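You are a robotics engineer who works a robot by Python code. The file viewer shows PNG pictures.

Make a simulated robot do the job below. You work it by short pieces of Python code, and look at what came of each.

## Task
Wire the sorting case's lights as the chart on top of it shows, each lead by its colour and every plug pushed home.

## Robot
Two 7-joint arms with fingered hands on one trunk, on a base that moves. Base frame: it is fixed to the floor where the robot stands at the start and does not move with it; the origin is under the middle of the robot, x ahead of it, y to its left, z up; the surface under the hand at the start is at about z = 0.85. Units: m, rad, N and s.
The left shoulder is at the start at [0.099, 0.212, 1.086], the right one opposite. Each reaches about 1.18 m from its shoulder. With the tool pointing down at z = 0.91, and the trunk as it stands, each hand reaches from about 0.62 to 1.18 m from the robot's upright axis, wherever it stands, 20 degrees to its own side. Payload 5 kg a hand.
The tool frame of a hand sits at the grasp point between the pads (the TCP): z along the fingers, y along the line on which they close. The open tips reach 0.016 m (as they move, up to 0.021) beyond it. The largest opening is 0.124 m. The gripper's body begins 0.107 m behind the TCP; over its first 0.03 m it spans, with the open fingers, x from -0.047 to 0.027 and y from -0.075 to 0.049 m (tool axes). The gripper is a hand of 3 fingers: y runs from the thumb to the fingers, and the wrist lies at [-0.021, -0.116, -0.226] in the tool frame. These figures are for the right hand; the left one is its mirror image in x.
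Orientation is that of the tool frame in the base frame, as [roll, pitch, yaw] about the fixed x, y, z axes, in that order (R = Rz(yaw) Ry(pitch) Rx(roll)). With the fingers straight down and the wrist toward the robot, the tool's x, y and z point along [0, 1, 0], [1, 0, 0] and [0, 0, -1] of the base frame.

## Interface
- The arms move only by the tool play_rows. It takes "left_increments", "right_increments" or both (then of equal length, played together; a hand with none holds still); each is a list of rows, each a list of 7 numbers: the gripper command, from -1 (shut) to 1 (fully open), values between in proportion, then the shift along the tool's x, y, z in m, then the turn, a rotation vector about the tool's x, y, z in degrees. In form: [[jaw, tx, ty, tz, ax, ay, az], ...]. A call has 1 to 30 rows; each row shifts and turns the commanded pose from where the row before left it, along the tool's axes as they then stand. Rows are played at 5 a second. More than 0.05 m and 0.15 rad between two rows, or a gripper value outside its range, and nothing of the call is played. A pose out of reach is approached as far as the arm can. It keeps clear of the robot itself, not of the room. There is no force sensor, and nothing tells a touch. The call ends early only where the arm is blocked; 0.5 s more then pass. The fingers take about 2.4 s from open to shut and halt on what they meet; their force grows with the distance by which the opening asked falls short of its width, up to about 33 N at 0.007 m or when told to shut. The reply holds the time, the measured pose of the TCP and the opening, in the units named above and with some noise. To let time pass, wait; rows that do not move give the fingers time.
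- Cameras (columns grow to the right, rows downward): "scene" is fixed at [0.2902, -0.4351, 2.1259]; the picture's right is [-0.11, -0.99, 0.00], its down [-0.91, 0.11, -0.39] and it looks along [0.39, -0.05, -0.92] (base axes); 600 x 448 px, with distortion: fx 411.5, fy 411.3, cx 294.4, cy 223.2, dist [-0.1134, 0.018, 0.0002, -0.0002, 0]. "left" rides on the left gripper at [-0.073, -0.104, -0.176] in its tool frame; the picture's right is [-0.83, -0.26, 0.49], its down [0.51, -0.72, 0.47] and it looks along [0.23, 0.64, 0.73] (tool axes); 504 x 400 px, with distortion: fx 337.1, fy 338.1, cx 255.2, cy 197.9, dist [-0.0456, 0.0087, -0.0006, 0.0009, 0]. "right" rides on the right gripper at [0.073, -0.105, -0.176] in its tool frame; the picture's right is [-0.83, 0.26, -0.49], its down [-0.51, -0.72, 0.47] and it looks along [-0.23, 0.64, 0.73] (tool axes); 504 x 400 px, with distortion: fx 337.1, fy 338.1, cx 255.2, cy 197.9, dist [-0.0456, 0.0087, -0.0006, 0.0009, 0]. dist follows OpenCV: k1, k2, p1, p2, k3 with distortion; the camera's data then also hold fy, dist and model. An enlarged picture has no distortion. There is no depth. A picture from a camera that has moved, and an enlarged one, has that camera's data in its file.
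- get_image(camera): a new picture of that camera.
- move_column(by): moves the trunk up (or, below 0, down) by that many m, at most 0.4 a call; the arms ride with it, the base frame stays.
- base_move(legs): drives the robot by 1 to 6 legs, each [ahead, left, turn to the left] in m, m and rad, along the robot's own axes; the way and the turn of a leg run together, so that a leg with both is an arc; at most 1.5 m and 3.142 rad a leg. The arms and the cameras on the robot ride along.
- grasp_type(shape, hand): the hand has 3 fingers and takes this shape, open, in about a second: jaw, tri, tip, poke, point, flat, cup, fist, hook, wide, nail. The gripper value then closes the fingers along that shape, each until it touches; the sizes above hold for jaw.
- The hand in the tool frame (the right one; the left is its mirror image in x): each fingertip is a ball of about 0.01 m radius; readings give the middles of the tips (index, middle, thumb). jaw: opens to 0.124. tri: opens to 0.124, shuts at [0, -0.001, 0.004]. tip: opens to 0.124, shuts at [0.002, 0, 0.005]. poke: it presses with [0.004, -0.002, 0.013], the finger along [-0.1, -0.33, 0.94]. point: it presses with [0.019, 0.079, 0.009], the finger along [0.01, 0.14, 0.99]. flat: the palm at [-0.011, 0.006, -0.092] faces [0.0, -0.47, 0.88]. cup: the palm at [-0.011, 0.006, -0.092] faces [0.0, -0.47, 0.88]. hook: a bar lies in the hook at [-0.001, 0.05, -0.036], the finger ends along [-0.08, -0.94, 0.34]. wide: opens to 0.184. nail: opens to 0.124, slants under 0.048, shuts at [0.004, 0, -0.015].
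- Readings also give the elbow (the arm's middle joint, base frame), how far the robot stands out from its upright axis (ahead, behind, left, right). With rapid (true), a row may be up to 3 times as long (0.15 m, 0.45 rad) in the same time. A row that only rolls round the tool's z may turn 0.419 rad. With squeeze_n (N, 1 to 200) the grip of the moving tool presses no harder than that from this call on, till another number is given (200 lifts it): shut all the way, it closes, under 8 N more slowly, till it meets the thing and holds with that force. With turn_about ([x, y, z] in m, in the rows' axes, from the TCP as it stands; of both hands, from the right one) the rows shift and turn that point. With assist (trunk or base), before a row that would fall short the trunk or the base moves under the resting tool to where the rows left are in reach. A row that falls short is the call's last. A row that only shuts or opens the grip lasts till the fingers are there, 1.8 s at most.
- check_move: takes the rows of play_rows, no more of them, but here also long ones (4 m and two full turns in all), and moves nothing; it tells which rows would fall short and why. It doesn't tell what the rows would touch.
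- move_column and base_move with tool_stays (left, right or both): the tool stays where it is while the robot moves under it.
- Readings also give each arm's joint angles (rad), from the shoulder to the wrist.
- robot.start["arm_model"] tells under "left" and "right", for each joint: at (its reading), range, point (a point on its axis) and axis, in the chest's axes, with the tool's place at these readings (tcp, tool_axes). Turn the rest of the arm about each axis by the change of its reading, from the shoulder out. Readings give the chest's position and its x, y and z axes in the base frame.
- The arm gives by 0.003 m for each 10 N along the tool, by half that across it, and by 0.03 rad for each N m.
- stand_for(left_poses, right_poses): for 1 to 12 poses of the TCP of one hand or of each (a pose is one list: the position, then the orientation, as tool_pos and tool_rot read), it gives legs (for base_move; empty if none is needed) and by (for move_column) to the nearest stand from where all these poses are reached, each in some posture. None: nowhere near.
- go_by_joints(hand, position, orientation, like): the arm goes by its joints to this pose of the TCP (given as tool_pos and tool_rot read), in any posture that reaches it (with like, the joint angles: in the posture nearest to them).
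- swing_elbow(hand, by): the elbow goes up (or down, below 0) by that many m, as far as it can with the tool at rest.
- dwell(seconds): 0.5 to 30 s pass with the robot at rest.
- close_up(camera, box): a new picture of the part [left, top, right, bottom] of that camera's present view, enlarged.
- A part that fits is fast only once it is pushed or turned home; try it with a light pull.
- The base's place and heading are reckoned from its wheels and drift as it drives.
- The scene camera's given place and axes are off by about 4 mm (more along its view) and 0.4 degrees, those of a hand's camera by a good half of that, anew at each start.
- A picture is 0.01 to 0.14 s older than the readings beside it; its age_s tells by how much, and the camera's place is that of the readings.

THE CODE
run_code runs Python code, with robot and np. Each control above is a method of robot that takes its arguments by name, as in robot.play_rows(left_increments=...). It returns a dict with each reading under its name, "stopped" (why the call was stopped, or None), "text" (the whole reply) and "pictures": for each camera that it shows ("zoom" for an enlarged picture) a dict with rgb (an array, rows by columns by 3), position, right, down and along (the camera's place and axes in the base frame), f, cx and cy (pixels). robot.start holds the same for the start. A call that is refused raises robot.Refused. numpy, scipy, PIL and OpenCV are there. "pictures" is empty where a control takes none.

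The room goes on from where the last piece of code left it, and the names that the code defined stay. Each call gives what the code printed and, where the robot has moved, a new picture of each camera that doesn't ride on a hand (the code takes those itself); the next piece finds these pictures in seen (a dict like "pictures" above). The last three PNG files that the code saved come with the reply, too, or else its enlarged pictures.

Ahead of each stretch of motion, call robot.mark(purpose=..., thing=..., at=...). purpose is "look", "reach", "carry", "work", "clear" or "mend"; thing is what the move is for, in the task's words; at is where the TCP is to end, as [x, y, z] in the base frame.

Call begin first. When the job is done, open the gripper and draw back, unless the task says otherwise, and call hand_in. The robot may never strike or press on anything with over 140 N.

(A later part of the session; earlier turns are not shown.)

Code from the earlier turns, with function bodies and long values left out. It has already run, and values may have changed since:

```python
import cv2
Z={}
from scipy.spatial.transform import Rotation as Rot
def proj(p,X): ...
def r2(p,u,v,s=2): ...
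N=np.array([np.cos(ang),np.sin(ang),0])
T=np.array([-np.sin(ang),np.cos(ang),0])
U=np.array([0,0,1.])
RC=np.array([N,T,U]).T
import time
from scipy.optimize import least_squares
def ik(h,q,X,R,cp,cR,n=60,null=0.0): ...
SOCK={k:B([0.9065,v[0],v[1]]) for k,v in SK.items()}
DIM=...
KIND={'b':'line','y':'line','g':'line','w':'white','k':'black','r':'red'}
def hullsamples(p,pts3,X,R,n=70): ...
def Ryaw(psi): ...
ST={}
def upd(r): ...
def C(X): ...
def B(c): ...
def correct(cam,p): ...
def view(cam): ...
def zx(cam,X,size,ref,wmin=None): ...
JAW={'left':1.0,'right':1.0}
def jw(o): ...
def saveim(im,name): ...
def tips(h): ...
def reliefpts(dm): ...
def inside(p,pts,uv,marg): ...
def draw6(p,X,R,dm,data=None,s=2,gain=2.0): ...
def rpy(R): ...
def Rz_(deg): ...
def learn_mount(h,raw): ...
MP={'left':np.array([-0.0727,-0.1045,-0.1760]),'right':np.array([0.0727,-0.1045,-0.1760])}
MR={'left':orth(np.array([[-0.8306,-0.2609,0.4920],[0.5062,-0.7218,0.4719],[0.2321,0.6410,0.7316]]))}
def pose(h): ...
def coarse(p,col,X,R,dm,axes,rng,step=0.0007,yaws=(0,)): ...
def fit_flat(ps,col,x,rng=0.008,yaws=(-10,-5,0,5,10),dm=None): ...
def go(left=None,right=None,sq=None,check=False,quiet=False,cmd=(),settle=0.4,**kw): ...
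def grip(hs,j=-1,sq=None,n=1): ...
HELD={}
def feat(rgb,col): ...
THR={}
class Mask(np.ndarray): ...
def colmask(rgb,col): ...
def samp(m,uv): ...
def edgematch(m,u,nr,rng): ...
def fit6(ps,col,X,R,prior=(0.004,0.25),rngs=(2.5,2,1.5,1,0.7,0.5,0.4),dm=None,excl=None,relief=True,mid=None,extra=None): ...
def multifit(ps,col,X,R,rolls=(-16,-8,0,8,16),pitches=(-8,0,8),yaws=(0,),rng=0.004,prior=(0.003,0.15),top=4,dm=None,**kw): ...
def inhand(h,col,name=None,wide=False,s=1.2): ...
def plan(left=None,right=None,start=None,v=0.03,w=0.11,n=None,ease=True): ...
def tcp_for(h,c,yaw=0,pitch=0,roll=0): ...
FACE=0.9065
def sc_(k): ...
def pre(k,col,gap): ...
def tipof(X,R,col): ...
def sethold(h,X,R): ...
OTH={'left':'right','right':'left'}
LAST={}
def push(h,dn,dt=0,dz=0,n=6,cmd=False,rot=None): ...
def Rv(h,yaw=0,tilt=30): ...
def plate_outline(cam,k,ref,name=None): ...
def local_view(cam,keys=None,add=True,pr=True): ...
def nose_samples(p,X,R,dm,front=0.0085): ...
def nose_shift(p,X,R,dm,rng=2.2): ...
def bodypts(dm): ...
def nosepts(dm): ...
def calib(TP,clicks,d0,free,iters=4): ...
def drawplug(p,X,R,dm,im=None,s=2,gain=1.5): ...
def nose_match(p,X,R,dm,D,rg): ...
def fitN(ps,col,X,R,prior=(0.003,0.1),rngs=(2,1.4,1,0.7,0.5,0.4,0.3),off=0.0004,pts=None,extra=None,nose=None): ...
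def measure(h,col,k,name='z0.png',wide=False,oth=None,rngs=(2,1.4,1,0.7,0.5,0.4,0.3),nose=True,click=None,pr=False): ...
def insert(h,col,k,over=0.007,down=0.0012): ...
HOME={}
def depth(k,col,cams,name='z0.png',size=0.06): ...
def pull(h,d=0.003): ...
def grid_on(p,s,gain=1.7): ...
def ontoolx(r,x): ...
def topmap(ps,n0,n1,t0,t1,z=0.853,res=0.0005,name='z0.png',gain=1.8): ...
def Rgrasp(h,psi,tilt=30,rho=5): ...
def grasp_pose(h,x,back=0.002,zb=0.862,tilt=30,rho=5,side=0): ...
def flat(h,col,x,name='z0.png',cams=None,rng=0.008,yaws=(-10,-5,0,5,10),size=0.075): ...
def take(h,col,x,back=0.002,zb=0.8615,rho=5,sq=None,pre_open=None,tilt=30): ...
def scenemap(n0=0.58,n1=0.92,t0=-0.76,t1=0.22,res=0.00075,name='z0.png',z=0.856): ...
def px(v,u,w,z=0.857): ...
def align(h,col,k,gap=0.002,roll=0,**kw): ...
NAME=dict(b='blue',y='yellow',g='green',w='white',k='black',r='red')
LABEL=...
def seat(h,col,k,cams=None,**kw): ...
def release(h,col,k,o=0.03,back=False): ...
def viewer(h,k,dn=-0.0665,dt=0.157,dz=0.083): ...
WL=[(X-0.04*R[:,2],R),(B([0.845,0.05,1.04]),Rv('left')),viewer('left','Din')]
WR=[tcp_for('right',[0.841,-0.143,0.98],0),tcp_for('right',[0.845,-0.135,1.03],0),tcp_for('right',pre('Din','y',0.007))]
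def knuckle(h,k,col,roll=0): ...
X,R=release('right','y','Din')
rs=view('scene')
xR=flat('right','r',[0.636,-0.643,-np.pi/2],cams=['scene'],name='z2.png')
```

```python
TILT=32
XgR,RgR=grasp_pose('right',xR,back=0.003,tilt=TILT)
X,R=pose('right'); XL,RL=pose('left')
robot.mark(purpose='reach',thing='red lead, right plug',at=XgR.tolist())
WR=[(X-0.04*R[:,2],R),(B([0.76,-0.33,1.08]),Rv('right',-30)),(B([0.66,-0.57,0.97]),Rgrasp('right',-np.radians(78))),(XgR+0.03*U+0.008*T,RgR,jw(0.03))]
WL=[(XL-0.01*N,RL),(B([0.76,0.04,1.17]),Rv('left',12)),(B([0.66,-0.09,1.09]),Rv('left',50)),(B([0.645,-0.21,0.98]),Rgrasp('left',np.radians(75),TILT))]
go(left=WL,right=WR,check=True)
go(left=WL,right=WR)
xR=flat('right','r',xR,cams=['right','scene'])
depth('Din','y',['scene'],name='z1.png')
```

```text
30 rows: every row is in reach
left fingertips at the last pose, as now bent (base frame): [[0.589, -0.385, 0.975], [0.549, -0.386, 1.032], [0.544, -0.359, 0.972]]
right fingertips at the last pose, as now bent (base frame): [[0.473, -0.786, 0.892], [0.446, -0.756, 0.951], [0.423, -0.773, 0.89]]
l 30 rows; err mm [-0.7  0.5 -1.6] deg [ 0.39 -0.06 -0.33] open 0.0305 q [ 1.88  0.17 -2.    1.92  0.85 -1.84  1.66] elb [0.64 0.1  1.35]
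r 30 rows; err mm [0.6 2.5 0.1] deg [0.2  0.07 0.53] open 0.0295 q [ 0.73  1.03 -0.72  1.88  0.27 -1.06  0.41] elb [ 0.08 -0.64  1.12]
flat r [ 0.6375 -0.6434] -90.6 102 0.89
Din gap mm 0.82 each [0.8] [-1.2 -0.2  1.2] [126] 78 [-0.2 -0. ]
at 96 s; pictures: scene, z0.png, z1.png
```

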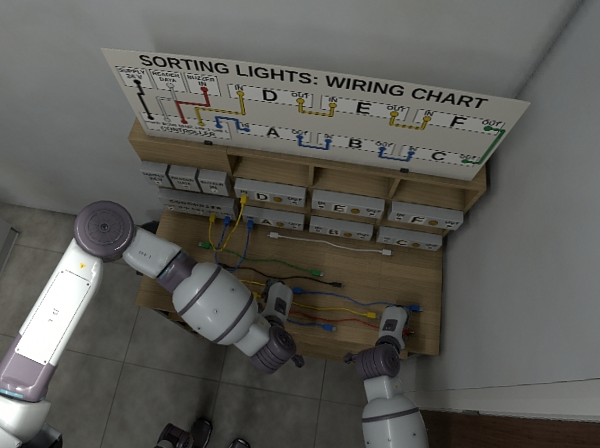

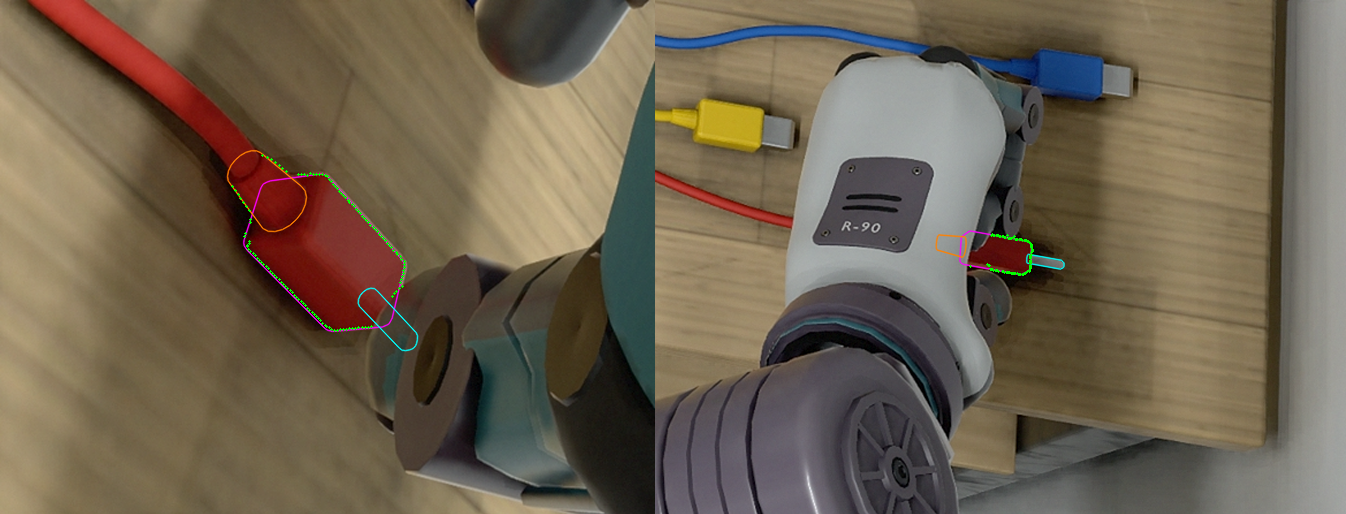

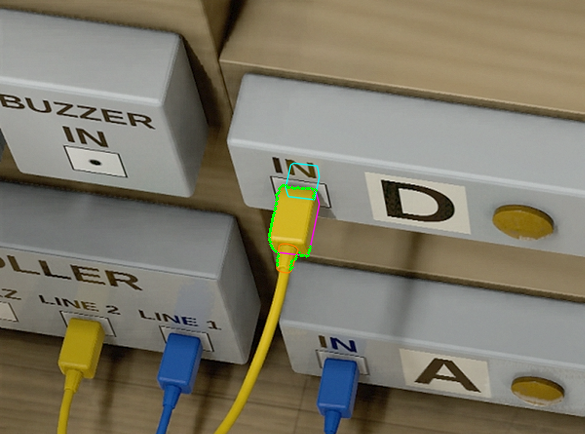

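```python
vr=local_view('right',pr=False); vl=local_view('left',pr=False); vs=local_view('scene',pr=False)
XrR=B([xR[0],xR[1],0.856]); RrR=Ryaw(xR[2]); XrL=B([0.6414,-0.2715,0.856]); RrL=Ryaw(np.pi/2)
TPr=[]
for cam,v_,X,R in(('right',vr,XrR,RrR),('left',vl,XrL,RrL)):
    p=zx(cam,X+0.004*R[:,0],0.055,v_); sc,X,R=coarse(p,'r',X,R,DIM['red'],[N,T],0.004,step=0.0004); TPr.append((p,'r',X,R)); print(C(X),sc)
d,P=calib(TPr,[],dict(DIM['red']),['L','W','H','r','r0','r1'])
print({k:round(float(v)*1e3,2) for k,v in d.items()}); print([(C(X).round(4),rpy(R)) for X,R in P])
saveim(np.hstack([draw6(TPr[i][0],*P[i],d,None,s=2,gain=1.6)[:,170:850] for i in(0,1)]),'z0.png')
```

```text
[ 0.6371 -0.6418  0.856 ] 0.9066666666666667
[ 0.6414 -0.2707  0.856 ] 1.0
{'L': 26.24, 'W': 12.18, 'H': 11.86, 'nl': 14.0, 'nw': 3.5, 'nh': 3.5, 'rl': 10.0, 'r0': 4.06, 'r1': 2.88, 'r': 2.26}
[(array([ 0.637 , -0.6424,  0.856 ]), array([  0.1,   0.3, -90.8])), (array([ 0.6417, -0.2707,  0.8566]), array([ 0.4, -0.8, 89.1]))]
at 96 s; pictures: z0.png
```

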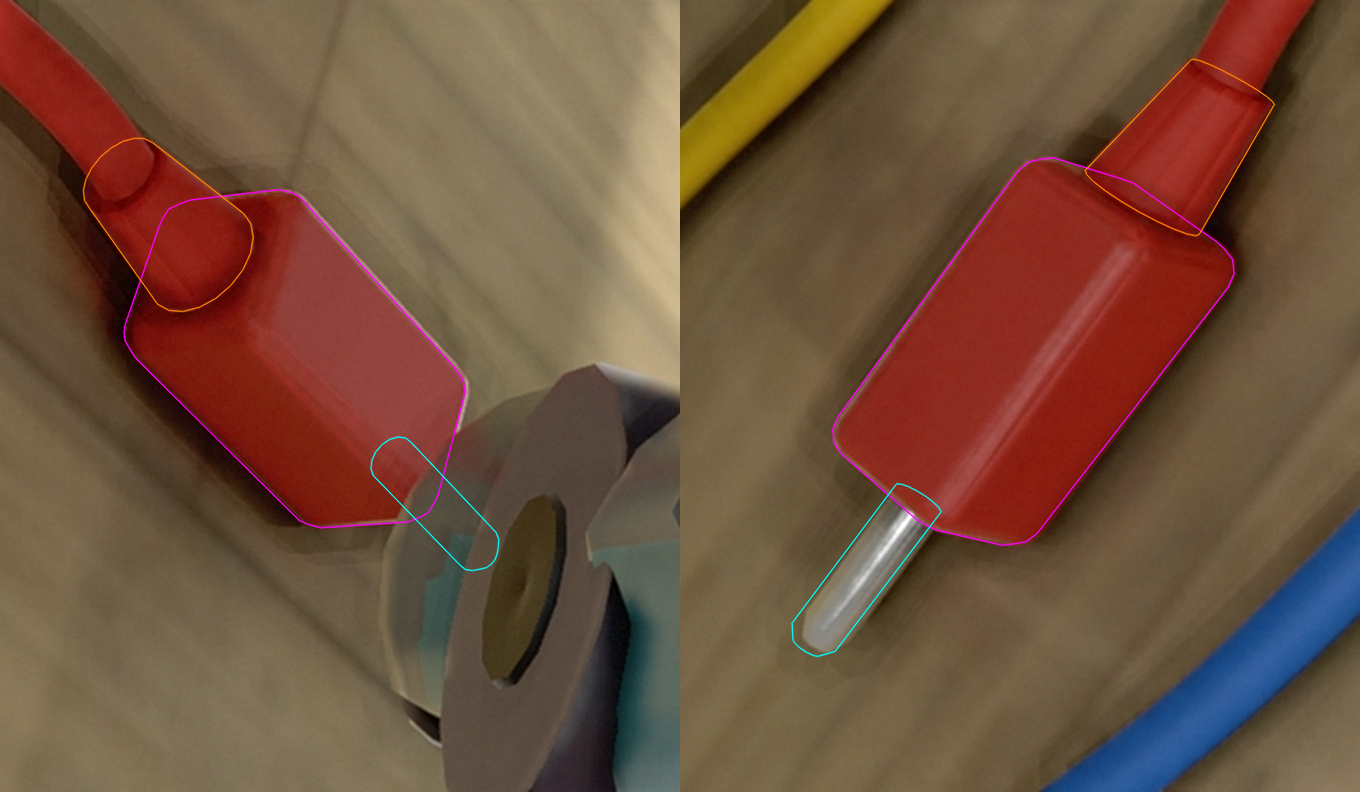

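```python
DIM['red'].update(L=0.0261,W=0.012,H=0.012,r=0.002,r0=0.00403,r1=0.0029,nl=0.0138,ci=0.0008,cl=0.0013)
xR=np.array([0.6372,-0.6428,np.radians(-90.7)])
take('right','r',xR,sq=20,pre_open=0.022,zb=0.8605,back=0.003,tilt=TILT)
X,R,p,im=inhand('right','r',name='z0.png',wide=True)
```

```text
r 4 rows; err mm [ 2.4 -1.   2.4] deg [ 0.07  0.02 -0.42] open 0.021 q [ 0.7   1.01 -0.73  1.82  0.23 -1.01  0.42] elb [ 0.08 -0.64  1.1 ]
[[0.6618, -0.64, 0.8637], [0.6218, -0.6403, 0.8631]]
r open 0.0066 tips [0.0034, 0.0122, 0.0049] [-0.0019, -0.0139, 0.0024] dev [ 1.1 -2.9  2.5]
[[0.6512, -0.6403, 0.862], [0.6247, -0.643, 0.8646]]
r plug [ 0.6426 -0.64    0.8523] [ 23.1   5.8 -85.4] tips in plug [[0.1, 11.7, 5.6], [0.3, -11.7, 18.5]] {'n': 23, 'med': 0.064, 'sd': array([0.33, 0.17, 0.28, 0.47, 0.6 , 0.27])}
at 99 s; pictures: scene, z0.png
```

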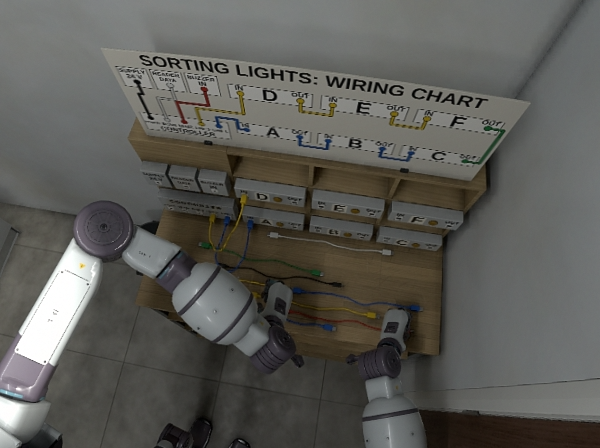

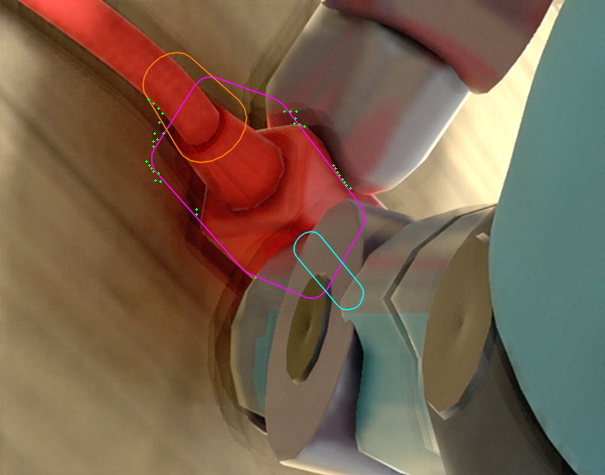

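```python
Xt,Rt=pose('right'); sethold('right',B([0.638,-0.6435,0.8575]),Ryaw(xR[2]))
xL=np.array([0.6416,-0.271,np.radians(89.5)])
XgL,RgL=grasp_pose('left',xL,back=0.003,tilt=TILT,side=0.002)
robot.mark(purpose='reach',thing='red lead, left plug',at=XgL.tolist())
WR=[tcp_for('right',[0.638,-0.641,0.875],-89),tcp_for('right',[0.648,-0.635,0.90],-70)]
WL=[(B([0.645,-0.24,0.95]),Rgrasp('left',np.radians(80),TILT)),(XgL+0.028*U-0.004*T,Rgrasp('left',np.radians(87),TILT),jw(0.027))]
go(left=WL,right=WR,v=0.02)
X,R,p,im=inhand('right','r',name='z0.png',wide=True)
f_,t_=feat(p['rgb'],'r'); print(np.percentile(f_[f_>0.15],[5,25,50,75,95]))
xL=flat('left','r',xL,name='z1.png',rng=0.012)
```

```text
l 7 rows; err mm [ 0.6 -0.8  1.5] deg [ 0.04 -0.19 -0.01] open 0.028 q [ 1.72 -0.02 -2.    1.57  0.89 -1.87  1.75] elb [0.61 0.02 1.27]
r 7 rows; err mm [ 1.4  0.4 -2.8] deg [-0.2   0.22  0.13] open 0.0061 q [ 0.77  1.16 -0.79  1.85  0.54 -0.72  0.08] elb [ 0.06 -0.67  1.16]
r plug [ 0.6507 -0.6368  0.8976] [ 15.4 -19.5 -82.4] tips in plug [[-5.9, 11.8, 3.2], [2.4, -11.9, 9.8]] {'n': 47, 'med': 0.042, 'sd': array([0.17, 0.13, 0.2 , 0.42, 1.03, 0.65])}
[0.162  0.23   0.4084 0.4757 0.5252]
flat r [ 0.6429 -0.2718] 84.2 70 0.93
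at 100 s; pictures: scene, z0.png, z1.png
```

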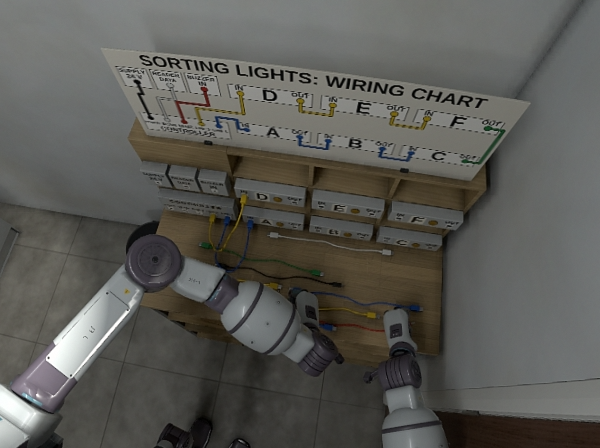

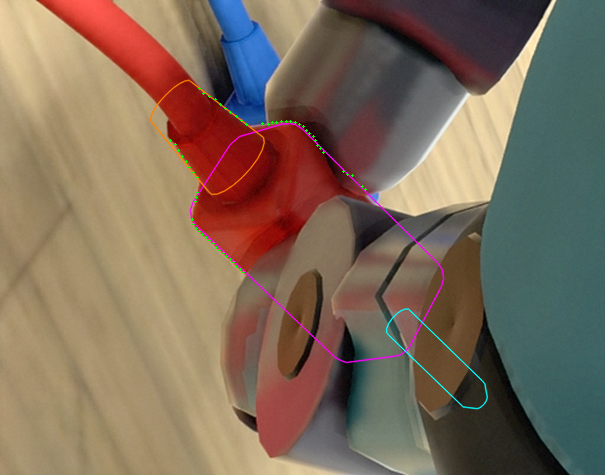

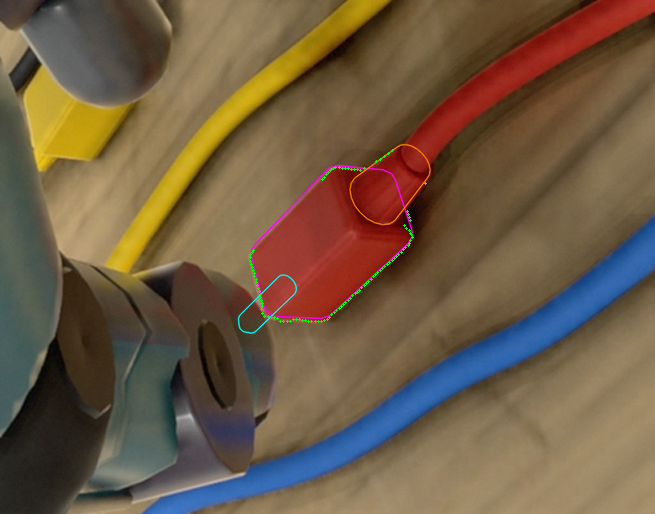

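```python
THR['r']=0.31
xL2=flat('left','r',xL,name=None,rng=0.004); xL=np.array([(xL[0]+xL2[0])/2+0.001,(xL[1]+xL2[1])/2,np.radians(87)])
take('left','r',xL,sq=20,pre_open=0.021,zb=0.8607,back=0.003,tilt=TILT)
Xt,Rt=pose('right'); sethold('right',*(lambda a:(a[0]+a[1]@np.array([-0.0005,-0.001,0.0105]),RC@Rot.from_euler('xyz',[-4,0,-68],degrees=True).as_matrix()))((Xt,Rt)))
XR,RR,p,im=inhand('right','r'); XL,RL,p2,im2=inhand('left','r'); saveim(np.hstack([im2,im]),'z0.png')
vs=local_view('scene',pr=False); saveim(np.hstack([draw6(zx('scene',X,0.08,vs),X,R,DIM['red'],s=1.1,gain=1.7) for X,R in((XL,RL),(XR,RR))]),'z1.png')
```

```text
flat r [ 0.6428 -0.2726] 85.5 69 0.76
l 4 rows; err mm [ 0.2 -0.5  1.9] deg [-0.07  0.49  0.05] open 0.0203 q [ 1.68 -0.03 -2.02  1.54  0.87 -1.84  1.75] elb [0.61 0.01 1.26]
[[0.6647, -0.278, 0.8633], [0.6267, -0.2742, 0.8635]]
l open 0.006 tips [-0.0028, 0.0112, 0.0052] [0.0022, -0.0141, 0.0035] dev [-0.4 -0.8  2.1]
[[0.655, -0.2786, 0.8616], [0.6296, -0.274, 0.8637]]
r plug [ 0.651  -0.6361  0.8963] [ 14.2 -16.3 -79.9] tips in plug [[-5.7, 12.8, 4.1], [2.3, -12.9, 9.7]] {'n': 50, 'med': 0.037, 'sd': array([0.19, 0.14, 0.19, 0.46, 0.98, 0.7 ])}
l plug [ 0.6419 -0.2733  0.8575] [ 5.9 -2.4 87.6] tips in plug [[-4.7, -12.7, 5.6], [-1.0, 12.8, 4.9]] {'n': 43, 'med': 0.045, 'sd': array([0.21, 0.16, 0.16, 0.65, 1.  , 1.07])}
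at 103 s; pictures: scene, z0.png, z1.png
```

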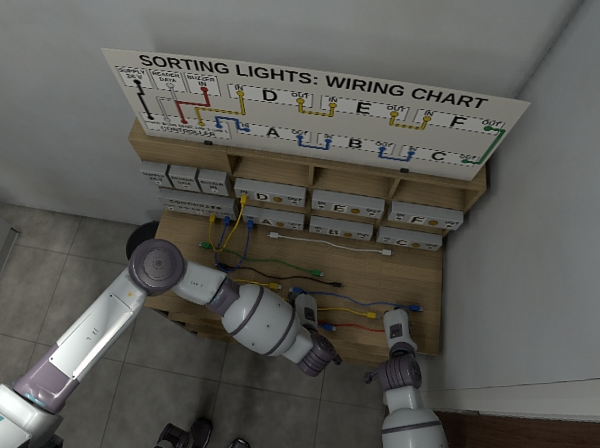

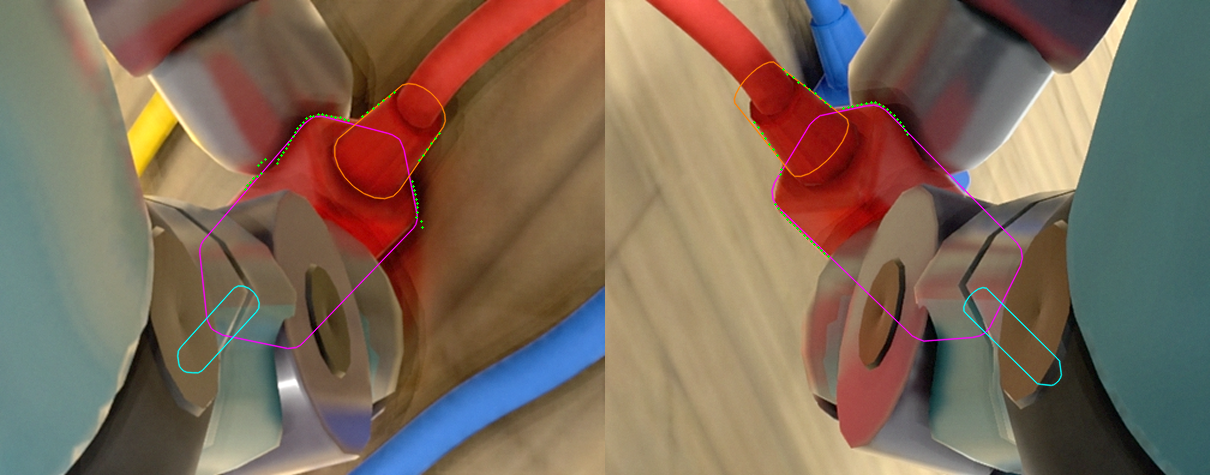

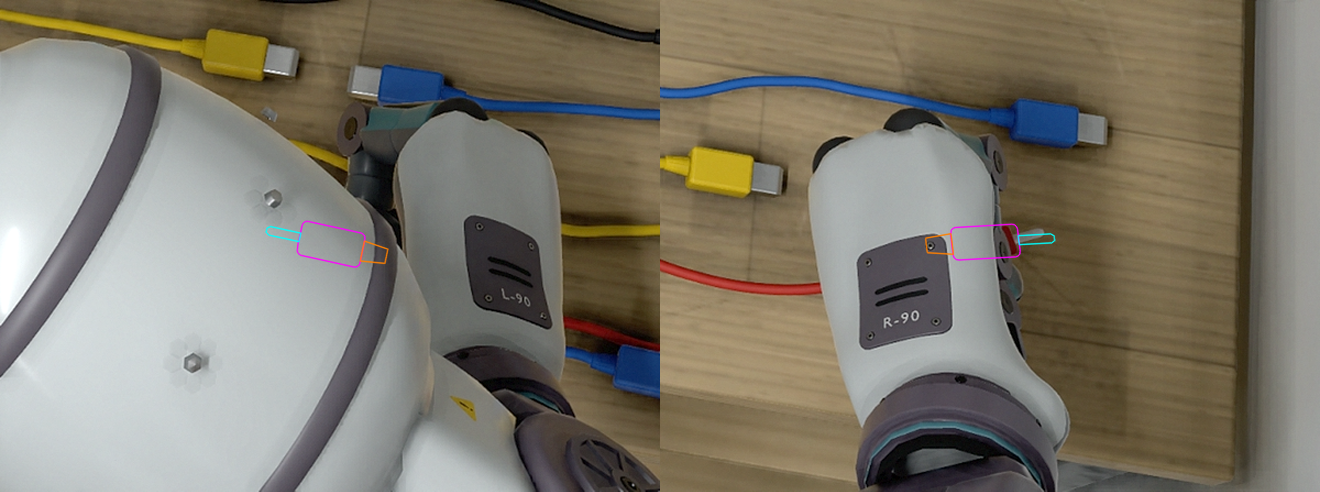

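```python
def sees(h,X,R,target):
    pc=X+R@MP[h]; d=R.T@(target-pc); s=1 if h=='right' else -1
    pts=MP[h]+np.linspace(0.2,1,60)[:,None]*d; pts[:,0]*=s
    segs=[((0.017,0.04,-0.098),(0.008,0.04,-0.047),0.013),((0.008,0.04,-0.047),(0.002,0.018,0.005),0.013),((0.0,-0.02,0.004),(0.008,-0.045,-0.06),0.014),((0.008,-0.045,-0.06),(0.008,-0.035,-0.11),0.022),((0.012,0.035,-0.105),(0.0,-0.05,-0.16),0.02)]
    cl=9
    for a_,b_,r_ in segs:
        a_=np.array(a_);b_=np.array(b_); u=np.clip((pts-a_)@(b_-a_)/((b_-a_)@(b_-a_)),0,1); cl=min(cl,(np.linalg.norm(pts-a_-u[:,None]*(b_-a_),axis=1)-r_).min())
    c_=MR[h]@d; v=(target-pc)@RC
    return f'clear {cl*1e3:.0f} mm, px {c_[0]/c_[2]*337+255:.0f},{c_[1]/c_[2]*338+198:.0f}, dist {np.linalg.norm(v):.2f}, az {np.degrees(np.arctan2(v[1],v[0])):.0f}, el {np.degrees(np.arcsin(-v[2]/np.linalg.norm(v))):.0f}'
Xt,Rt=pose('right'); sethold('right',Xt+Rt@np.array([-0.0005,-0.001,0.0105]),RC@Rot.from_euler('xyz',[-3,0,-68],degrees=True).as_matrix())
for c_,yw in(([0.775,-0.175,1.0],-18),([0.79,-0.18,1.0],-22),([0.80,-0.19,0.99],-20),([0.841,-0.095,0.975],0)): print(sees('right',*tcp_for('right',c_,yw),SOCK['BUZZ']))
def fitN(ps,col,X,R,prior=(0.003,0.1),rngs=(2,1.4,1,0.7,0.5,0.4,0.3),off=0.0004,pts=None,extra=None,nose=None,nosew=1.0):
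    dm=DIM[KIND[col]]; X0,R0=X.copy(),R.copy(); ms=[colmask(p['rgb'],col) for p in ps]
    body=bodypts(dm); rel=reliefpts(dm); x=np.zeros(6+2*len(ps))
    un=lambda x:(X0+R0@x[:3],R0@Rot.from_rotvec(x[3:6]).as_matrix())
    of=lambda x,i:x[6+2*i]*ps[i]['right']+x[7+2*i]*ps[i]['down']
    for it,rg in enumerate(rngs):
        X,R=un(x); data=[]
        for i,(p,m) in enumerate(zip(ps,ms)):
            Xi=X+of(x,i); mm=p['f']/((X-p['position'])@p['along'])/1000
            for pt,oth,n_ in ((body,rel,160),(rel,body,60)):
                m3,u,nr=hullsamples(p,pt,Xi,R,n_ if mm>3 else n_//3); tg=edgematch(m,u,nr,(rg if i else min(rg,0.8))*mm+1)
                ok=~np.isnan(tg)&~inside(p,Xi+oth@R.T,u,0.5*mm)
                if pt is rel: ok&=(m3[:,0]>rel[:,0].min()+0.0005)
                if ok.any(): data.append((p,m3[ok],u[ok]+nr[ok]*tg[ok,None],nr[ok],mm,i))
        for i,D in (nose or {}).items():
            m3,tu,nr,mm=nose_match(ps[i],X+of(x,i),R,dm,D if it==0 else np.zeros(2),0.5 if ps[i]['f']<2600 or i==1 else 0.7)
            if len(m3): data.append((ps[i],m3,tu,nr,mm,i))
        sg=max(0.07,rg*0.25)
        def res(x):
            X,R=un(x); r_=np.concatenate([((proj(p,X+of(x,i)+m3@R.T)-tu)*nr).sum(1)/mm/max(sg,0.35/mm) for p,m3,tu,nr,mm,i in data])
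            e=[np.sign(r_)*np.sqrt(np.log1p(r_**2))*0.6,x[:3]/prior[0],x[3:6]/prior[1],x[6:]/off]
            for i,m3,uv,sd_ in pts or []:
                mm=ps[i]['f']/((X-ps[i]['position'])@ps[i]['along'])/1000; e.append((proj(ps[i],X+of(x,i)+R@m3)-uv)/mm/sd_)
            if extra: e.append(extra(X,R))
            return np.concatenate(e)
        so=least_squares(res,x,x_scale=[.001]*3+[.05]*3+[.001]*(len(x)-6)); x=so.x
    X,R=un(x); sd=np.sqrt(np.diag(np.linalg.inv(so.jac.T@so.jac))); nn=sum(len(d[1]) for d in data)
    return X,R,dict(n=[sum(len(d[1]) for d in data if d[5]==i) for i in range(len(ps))],inl=int((np.abs(so.fun[:nn])<0.65).sum()),off=(x[6:]*1e3).round(1),sd=np.r_[sd[:3]*1e3,np.degrees(sd[3:6])].round(2)),data,[of(x,i) for i in range(len(ps))]
def tipcrop(p,X,R,col,wmm=22,sz=(336,240),over=True):
    dm=DIM[KIND[col]]; c_=tipof(X,R,col)-0.003*R[:,0]; uv=proj(p,c_); mm=p['f']/((X-p['position'])@p['along'])/1000; s=sz[0]/(wmm*mm)
    A=np.array([[s,0,sz[0]/2-s*uv[0]],[0,s,sz[1]/2-s*uv[1]]]); cr=cv2.warpAffine(np.asarray(p['rgb']).astype(np.uint8),A,sz,flags=cv2.INTER_CUBIC).astype(float)
    cr=np.clip((cr-np.percentile(cr,1))/(np.percentile(cr,99)-np.percentile(cr,1)+1)*255,0,255).astype(np.uint8).copy()
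    if over:
        m3,u,nr=nose_samples(p,X,R,dm,front=0.02)
        for q in u[::2]@A[:,:2].T+A[:,2]: cv2.circle(cr,tuple(np.round(q).astype(int)),1,(255,0,0),-1)
    return cr,A
def measure(h,col,k,name='z0.png',wide=False,oth=None,nose=True,pr=False,clicks=None,own=True,ori=0.1):
    dm=DIM[KIND[col]]; os_=oth or [OTH[h]]
    v1=local_view(h,pr=pr); Xt,Rt=pose(h); X=Xt+Rt@HELD[h][0]; R=Rt@HELD[h][1]
    p1=zx(h,X,0.05,v1); ft=np.array(ST[h+'_fingertips']); tp=Xt+ft[[0,2]]@Rt.T; X00=X
    if own:
        kw=dict(rolls=(-16,-8,0,8,16),pitches=(-16,-8,0,8,16)) if wide else dict(rolls=(-5,0,5),pitches=(-5,0,5))
        X,R,q,data=multifit([p1],col,X,R,mid=(tp.mean(0),0.00015),**kw)
        print('  own',rpy(R),'tip',((tipof(X,R,col)-SOCK[k])@RC*1e3).round(1),q['n'])
    else: sc,X,R=coarse(p1,col,X,R,dm,[p1['right'],p1['down']],0.004,step=0.0004)
    ps=[p1]
    for o in os_:
        p2=zx(o,X00+0.010*R[:,0],0.06 if o!='scene' else 0.08,local_view(o,pr=pr))
        if p2 is not None: ps.append(p2)
    ex=lambda X,R:[(tp.mean(0)-X)@R[:,1]/0.0012]
    if len(ps)>1:
        p2=ps[1]; los=X-p1['position']; los/=np.linalg.norm(los); ds=np.arange(-0.006,0.0061,0.0005)
        sc=[coarse(p2,col,X+d_*los,R,dm,[p2['right'],p2['down']],0.0008,step=0.0004)[0]-abs(d_)*10 for d_ in ds]; X=X+ds[np.argmax(sc)]*los
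    tipm=np.array([dm['L']/2+dm['nl'],0,0]); pts=[(i,tipm,(np.array(uv)-LAST['A'][i][:,2])/LAST['A'][i][0,0],0.12) for i,uv in (clicks or {}).items()]
    X,R,q,data,ofs=fitN(ps,col,X,R,prior=(0.003,ori),rngs=(1.2,0.9,0.7,0.5,0.4,0.3),extra=ex,off=0.0003,pts=pts)
    print('  two',rpy(R),'tip',((tipof(X,R,col)-SOCK[k])@RC*1e3).round(1),q['n'],q['inl'])
    if nose and len(ps)>1:
        DD={}
        for i in (range(1,len(ps)) if nose is True else nose):
            D,s1,s2,mm,mc=nose_shift(ps[i],X+ofs[i],R,dm,rng=0.5 if i in(clicks or {}) else 1.6); DD[i]=D; print('  nose',i,'shift mm',(D/mm).round(2),'score',round(s1,2),round(s2,2))
        X,R,q,data,ofs=fitN(ps,col,X,R,rngs=(1.5,0.8,0.6,0.4,0.3),extra=ex,nose=DD,off=0.0003,pts=pts)
    print(h[0],k,'plug',rpy(R),'tip-sock',((tipof(X,R,col)-SOCK[k])@RC*1e3).round(1),'tips',((tp-X)@R*1e3).round(1).tolist(),q['n'],q['inl'],q['off'])
    top=[cv2.resize(draw6(p,X+f,R,dm,data,s=1,gain=g_),(504,396)) for p,f,g_ in zip(ps,ofs,(2.0,1.6,1.6))][:2]
    cr=[];AA={}
    for i in range(1,len(ps)):
        for ov in(False,True): c_,AA[i]=tipcrop(ps[i],X+ofs[i],R,col,over=ov,sz=(300,198)); cr.append(c_)
    cols=[np.vstack(cr[j:j+2]) for j in range(0,len(cr),2)]
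    saveim(np.hstack(cols+top),name); sethold(h,X,R); LAST.update(ps=ps,X=X,R=R,A=AA)
    return X,R
```

```text
clear 36 mm, px 227,136, dist 0.48, az 42, el 25
clear 42 mm, px 214,116, dist 0.47, az 43, el 26
clear 42 mm, px 220,109, dist 0.47, az 45, el 25
clear 18 mm, px 234,194, dist 0.40, az 50, el 27
at 103 s; pictures: none, as the robot has not moved
```

```python
WL=[tcp_for('left',[0.644,-0.272,0.895],84,0,3),tcp_for('left',[0.66,-0.17,1.0],50),tcp_for('left',[0.70,0.06,1.02],8),tcp_for('left',[0.80,0.072,0.94],0),tcp_for('left',pre('BUZZ','r',0.009))]
WR=[tcp_for('right',[0.65,-0.62,0.925],-68),tcp_for('right',[0.665,-0.47,1.02],-50),tcp_for('right',[0.70,-0.22,1.04],-25),tcp_for('right',[0.765,-0.185,1.015],-20),tcp_for('right',[0.79,-0.178,1.0],-18)]
robot.mark(purpose='carry',thing='red lead to BUZZ and BUZZER IN',at=WL[-1][0].tolist())
go(left=WL,right=WR)
X,R=measure('left','r','BUZZ',pr=True,oth=['right','scene'],own=False)
```

```text
l 28 rows; err mm [-1.1  0.7 -1.2] deg [-0.1  -0.02  0.08] open 0.0002 q [ 2.01  0.99 -2.4   1.72  0.72  0.11  0.16] elb [0.55 0.48 1.36]
r 28 rows; err mm [-0.5  0.3  0.7] deg [ 0.17 -0.46 -0.15] open 0.0069 q [ 1.19  0.62 -1.06  1.87  0.97 -0.86 -0.55] elb [ 0.31 -0.56  1.11]
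   left tie Din[-0.9  1.3] Dout[-1.1  1.4] SCAN[-0.7  0.3] Ain[-1.4  0.7] Aout[-1.7  0.9] bad []
   right tie SUP[-2.   0.1] READ[-1.6 -0. ] Dout[-0.  -0.4] BUZZ[-1.4  0.9] L2[-1.1  0.7] L1[-0.8  0.7] Aout[0.2 0.4] bad []
   scene tie SUP[0. 0.] READ[ 0.  -0.1] BZR[ 0. -0.] Din[ 0. -0.] Dout[-0.   0.1] Ein[-0.  -0.2] Eout[-0.1  0.1] Fin[-0.2 -0.2] Fout[-0.2 -0.2] BUZZ[ 0.1 -0.3] Aout[0.1 0. ] Bin[ 0.1 -0.4] Cin[-0.  -0.1] Cout[ 0.1 -0.1] bad []
Traceback (most recent call last):
  File "code79", line 5, in <module>
    X,R=measure('left','r','BUZZ',pr=True,oth=['right','scene'],own=False)
        ~~~~~~~^^^^^^^^^^^^^^^^^^^^^^^^^^^^^^^^^^^^^^^^^^^^^^^^^^^^^^^^^^^
  File "code78", line 66, in measure
    X,R,q,data,ofs=fitN(ps,col,X,R,prior=(0.003,ori),rngs=(1.2,0.9,0.7,0.5,0.4,0.3),extra=ex,off=0.0003,pts=pts)
                   ~~~~^^^^^^^^^^^^^^^^^^^^^^^^^^^^^^^^^^^^^^^^^^^^^^^^^^^^^^^^^^^^^^^^^^^^^^^^^^^^^^^^^^^^^^^^^
  File "code78", line 37, in fitN
    so=least_squares(res,x,x_scale=[.001]*3+[.05]*3+[.001]*(len(x)-6)); x=so.x
  File "code78", line 31, in res
    X,R=un(x); r_=np.concatenate([((proj(p,X+of(x,i)+m3@R.T)-tu)*nr).sum(1)/mm/max(sg,0.35/mm) for p,m3,tu,nr,mm,i in data])
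                  ~~~~~~~~~~~~~~^^^^^^^^^^^^^^^^^^^^^^^^^^^^^^^^^^^^^^^^^^^^^^^^^^^^^^^^^^^^^^^^^^^^^^^^^^^^^^^^^^^^^^^^^^^^
ValueError: need at least one array to concatenate
at 109 s; pictures: scene, 1347_zoom.png, 1348_zoom.png, 1349_zoom.png
```

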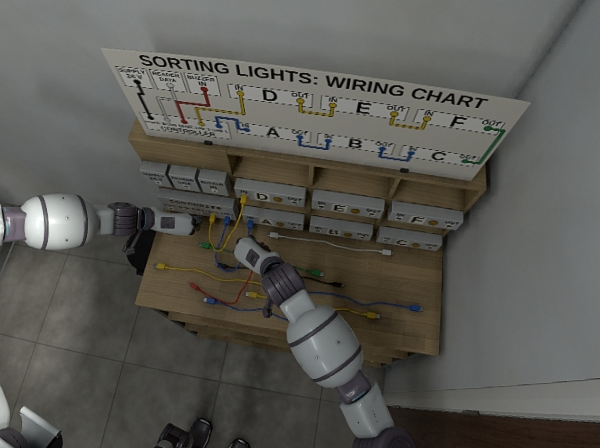

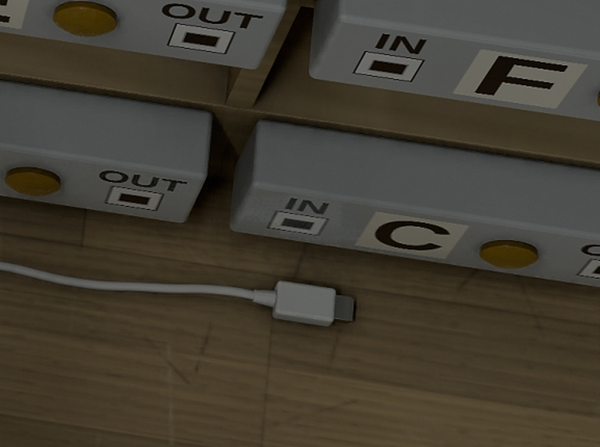

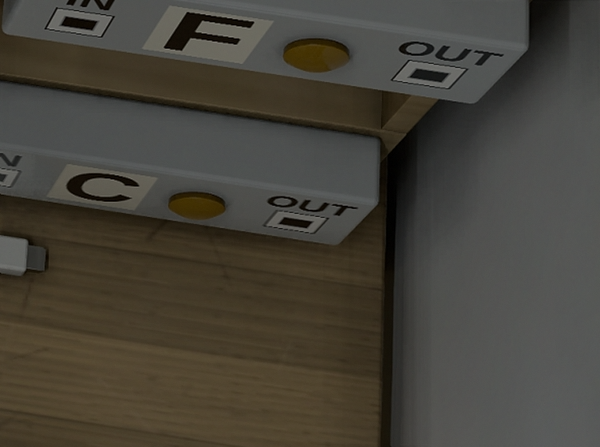

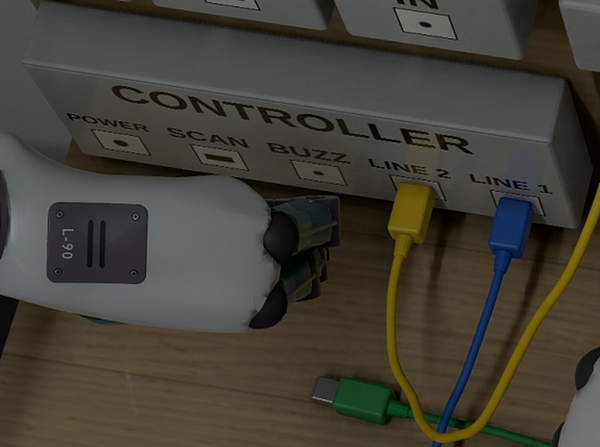

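```python
scenemap(0.57,0.92,-0.35,0.22,res=0.0005)
XR,RR,p,im=inhand('right','r'); 
saveim(np.hstack([im,cv2.resize(np.clip(view('right')['rgb']*1.6,0,255).astype(np.uint8),(599,im.shape[0]))]),'z1.png'); print(ST['right_fingertips'],ST['left_fingertips'])
```

```text
r plug [ 0.7888 -0.177   0.9997] [ 18.1 -12.6 -26.2] tips in plug [[-4.3, 13.0, 3.5], [2.0, -13.2, 10.3]] {'n': 37, 'med': 0.036, 'sd': array([0.21, 0.16, 0.2 , 0.52, 1.1 , 0.72])}
[[0.0024, 0.0118, 0.0047], [-0.0133, -0.0032, -0.0715], [-0.0027, -0.0155, 0.0036]] [[-0.0039, 0.0042, 0.0049], [0.013, -0.0048, -0.0688], [0.0011, -0.0074, 0.0032]]
at 109 s; pictures: z0.png, z1.png
```

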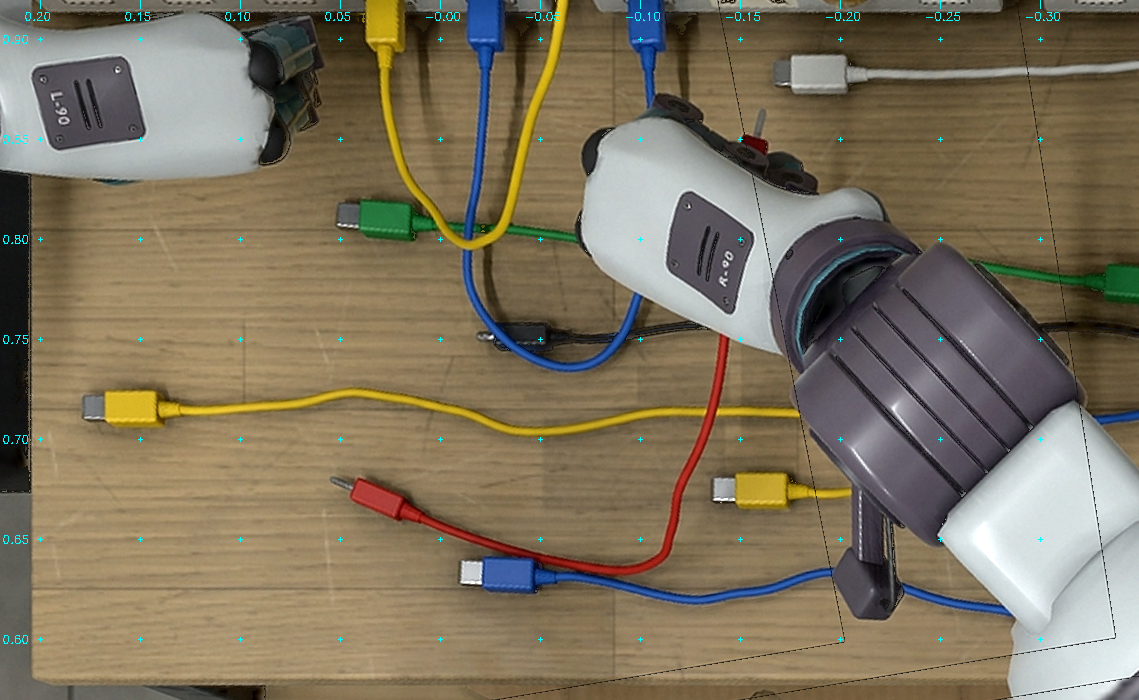

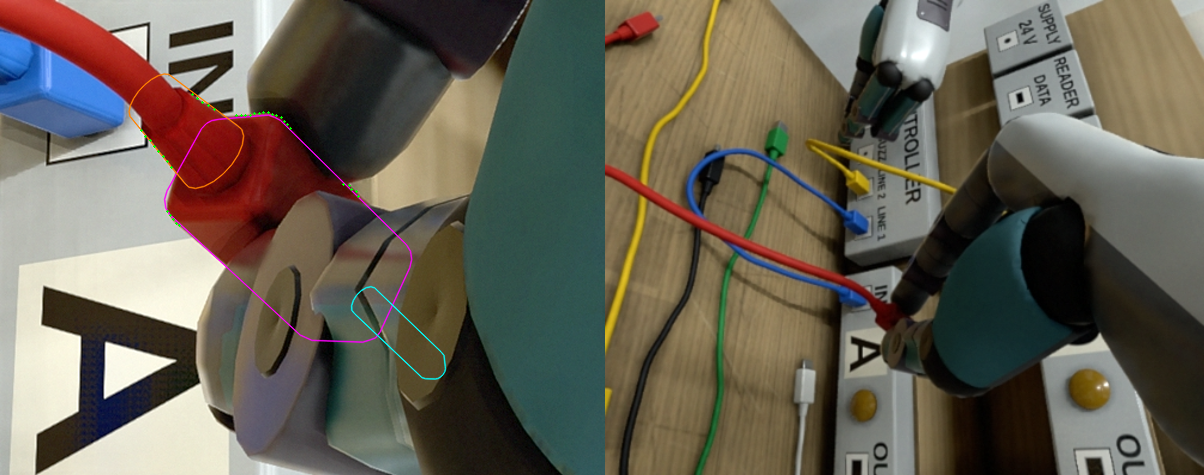

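```python
sethold('right',*(lambda a:(a[0]+a[1]@np.array([-0.0005,-0.001,0.0105]),RC@Rot.from_euler('xyz',[0,0,-17],degrees=True).as_matrix()))(pose('right')))
xL=flat('left','r',[0.668,0.032,np.radians(68)],cams=['scene'],name=None)
XgL,RgL=grasp_pose('left',xL,back=0.003,tilt=TILT)
robot.mark(purpose='mend',thing='red lead, dropped left plug',at=XgL.tolist())
X,R=pose('left')
go(left=[(X-0.03*N+0.025*U,R,jw(0.03)),(B([0.75,0.075,0.955]),Rv('left',25),jw(0.06)),(XgL+0.035*U-0.012*Ryaw(xL[2])[:,0],RgL,jw(0.10))])
r=upd(robot.grasp_type(shape='nail',hand='left')); JAW['left']=1; print(ST['left_fingertips'],ST['left_opening'])
grip(['left'],jw(0.022)); print(ST['left_fingertips'])
Xt,Rt=pose('left'); vl=view('left'); vr=view('right'); vs=view('scene'); Xc=Xt-0.012*Rt[:,2]
pa=zx('left',Xc,0.07,vl); saveim(grid_on(pa,2),'z0.png')
pb=zx('scene',Xc,0.09,vs); pc_=zx('right',Xc,0.09,vr)
saveim(np.hstack([cv2.resize(grid_on(p,2),(680,520)) for p in(pb,pc_) if p is not None]),'z1.png')
```

```text
flat r [0.6701 0.0295] 66.4 85 0.62
l 17 rows; err mm [ 0.4  1.1 -2.3] deg [ 0.    0.   -0.21] open 0.0708 q [ 1.5   0.78 -1.85  2.24  0.24 -1.74  1.29] elb [0.59 0.39 1.21]
[[-0.0005, 0.0699, 0.0027], [0.0127, -0.0039, -0.0565], [0.0003, -0.0721, 0.0022]] 0.1104
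l open 0.0235 tips [-0.005, 0.021, -0.0133] [-0.0028, -0.0229, -0.0165] dev [ 1.2  0.4 -1.8]
[[-0.005, 0.021, -0.0133], [0.0129, -0.0039, -0.0561], [-0.0028, -0.0229, -0.0165]]
at 117 s; pictures: scene, z0.png, z1.png
```

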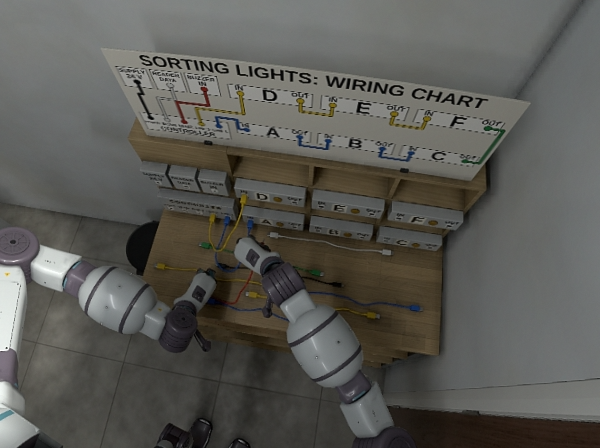

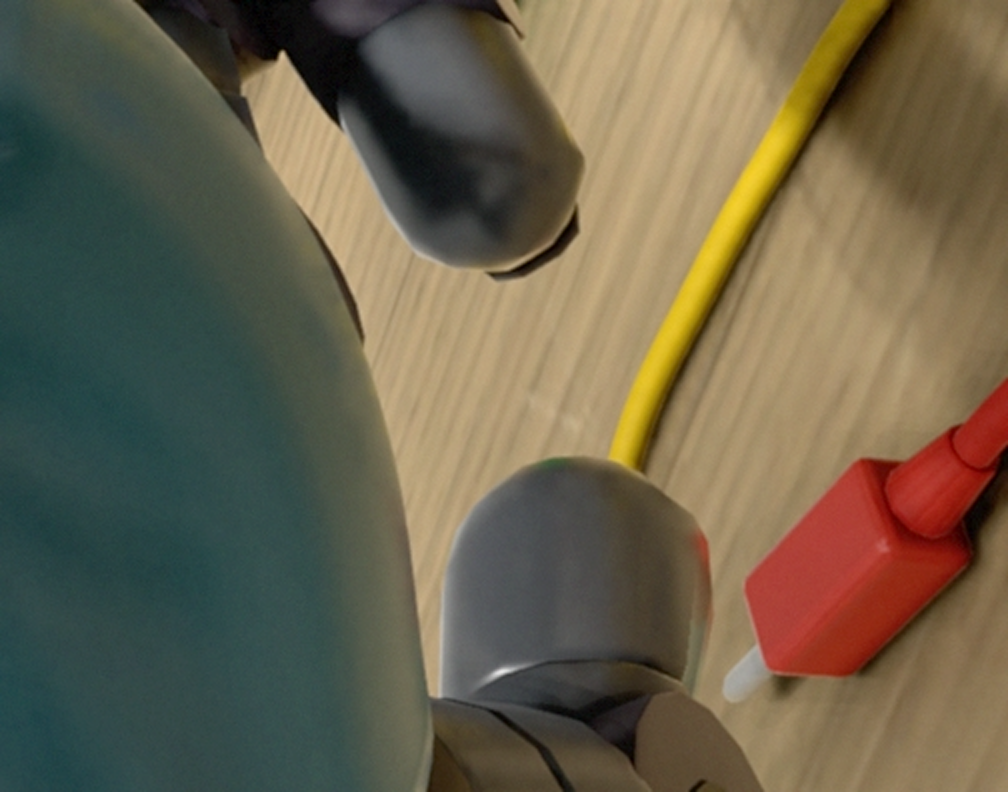

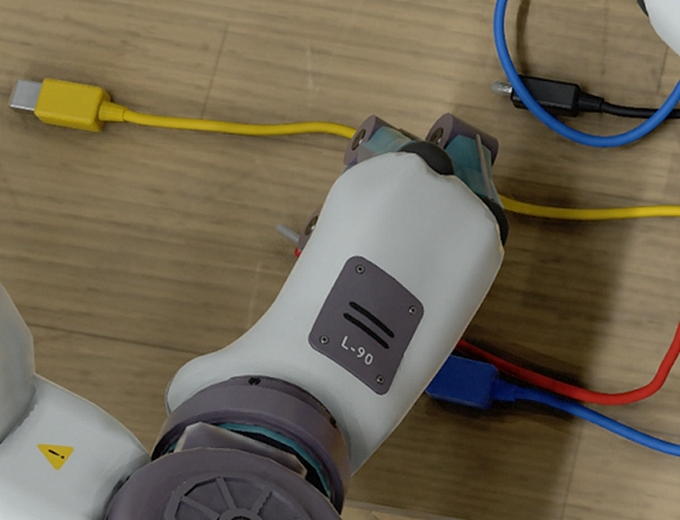

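```python
def ontool(r,ax,val):
    o,d=r; o=Rt.T@(o-Xt); d=Rt.T@d; return (o+d*(val-o[ax])/d[ax]).round(4)
# ball centre from its outline
pts=np.array([(583,160),(575,205),(545,248),(490,268),(440,262),(410,245)],float)
rays=[r2(pa,*q) for q in pts]
def f(x): return [np.linalg.norm(np.cross(Xt+Rt@x-o,d))-0.0098 for o,d in rays]+[(x[1]-0.021)*0.3]
print('ball',least_squares(f,[-0.005,0.021,-0.0133]).x)
for hw_ in(0.005,0.006,0.007):
    print(hw_,[ontool(r2(pa,577,228),0,xc-hw_) for xc in(-0.003,-0.005)],[ontool(r2(pa,492,278),0,xc+hw_) for xc in(-0.003,-0.005)])
xL=flat('left','r',xL,name='z0.png',rng=0.004)
X,R,q,data,ofs=fitN([zx('left',B([xL[0],xL[1],0.856]),0.05,local_view('left',pr=False))],'r',B([xL[0],xL[1],0.856]),Ryaw(xL[2]),prior=(0.001,0.2),rngs=(1,0.7,0.5,0.3)); print(C(X),rpy(R))
```

```text
ball [-0.0053  0.021  -0.0155]
0.005 [array([-0.008 ,  0.018 , -0.0028]), array([-0.01  ,  0.0142, -0.0083])] [array([ 0.002 ,  0.0179, -0.0028]), array([ 0.    ,  0.0146, -0.0075])]
0.006 [array([-0.009 ,  0.0161, -0.0055]), array([-0.011 ,  0.0123, -0.011 ])] [array([ 0.003 ,  0.0196, -0.0004]), array([ 0.001 ,  0.0163, -0.0051])]
0.007 [array([-0.01  ,  0.0142, -0.0083]), array([-0.012 ,  0.0103, -0.0138])] [array([0.004 , 0.0213, 0.002 ]), array([ 0.002 ,  0.0179, -0.0028])]
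flat r [0.6711 0.0303] 65.3 58 0.83
[0.6712 0.0303 0.8553] [-0.7  0.5 66.5]
at 117 s; pictures: z0.png
```

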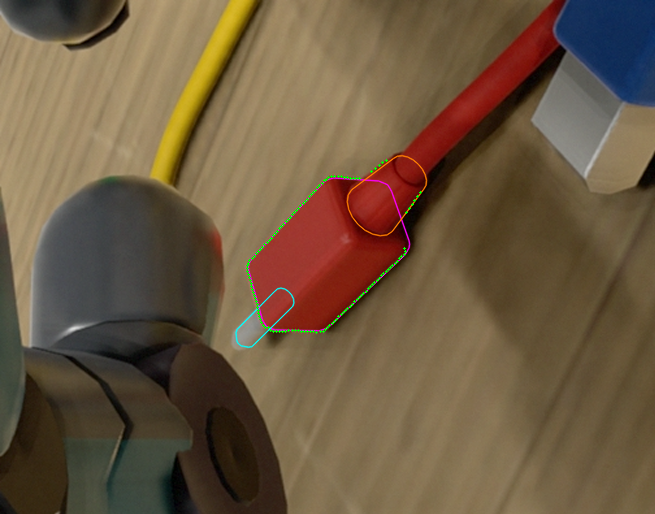

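```python
def pinof(h):
    s=1 if h=='right' else -1
    return np.array([0,-0.0005,0.0045]) if ST[h+'_shape']=='tip' else np.array([s*0.004,-0.001,-0.0152])
def grasp_pose(h,x,back=0.002,zb=0.862,tilt=30,rho=5,side=0):
    d=Ryaw(x[2])[:,0]; R=Rgrasp(h,x[2],tilt,rho); yh=R[:,1]*[1,1,0]
    Xb=B([x[0],x[1],zb])-back*d+side*yh/np.linalg.norm(yh)
    return Xb-R@pinof(h),R
xL=np.array([0.6712,0.0303,np.radians(66.2)])
Xg,Rg=grasp_pose('left',xL,back=0.003,zb=0.8597,tilt=52)
wp=[(Xg+0.02*U,Rg,None,0.016),(Xg,Rg,None,0.008)]
go(left=wp,check=True)
cpn=np.array(ST['chest position']); cRn=np.array(ST['chest axes']).T
q,e,P_,m=ik('left',ST['left_joint angles'],Xg,Rg,cpn,cRn); print(q.round(2),e,m,C(P_[3]),C(P_[5]),'cam',C(Xg+Rg@MP['left']))
```

```text
7 rows: every row is in reach
left fingertips at the last pose, as now bent (base frame): [[0.668, -0.165, 0.86], [0.632, -0.164, 0.898], [0.633, -0.138, 0.859]]
[ 1.47  0.64 -2.    2.08  0.12 -1.96  1.21] 5.602191827092961e-06 0.04673301068333635 [0.6011 0.3306 1.1807] [ 0.4928 -0.0584  0.9985] cam [ 0.5039 -0.0839  0.8954]
at 117 s; pictures: scene
```

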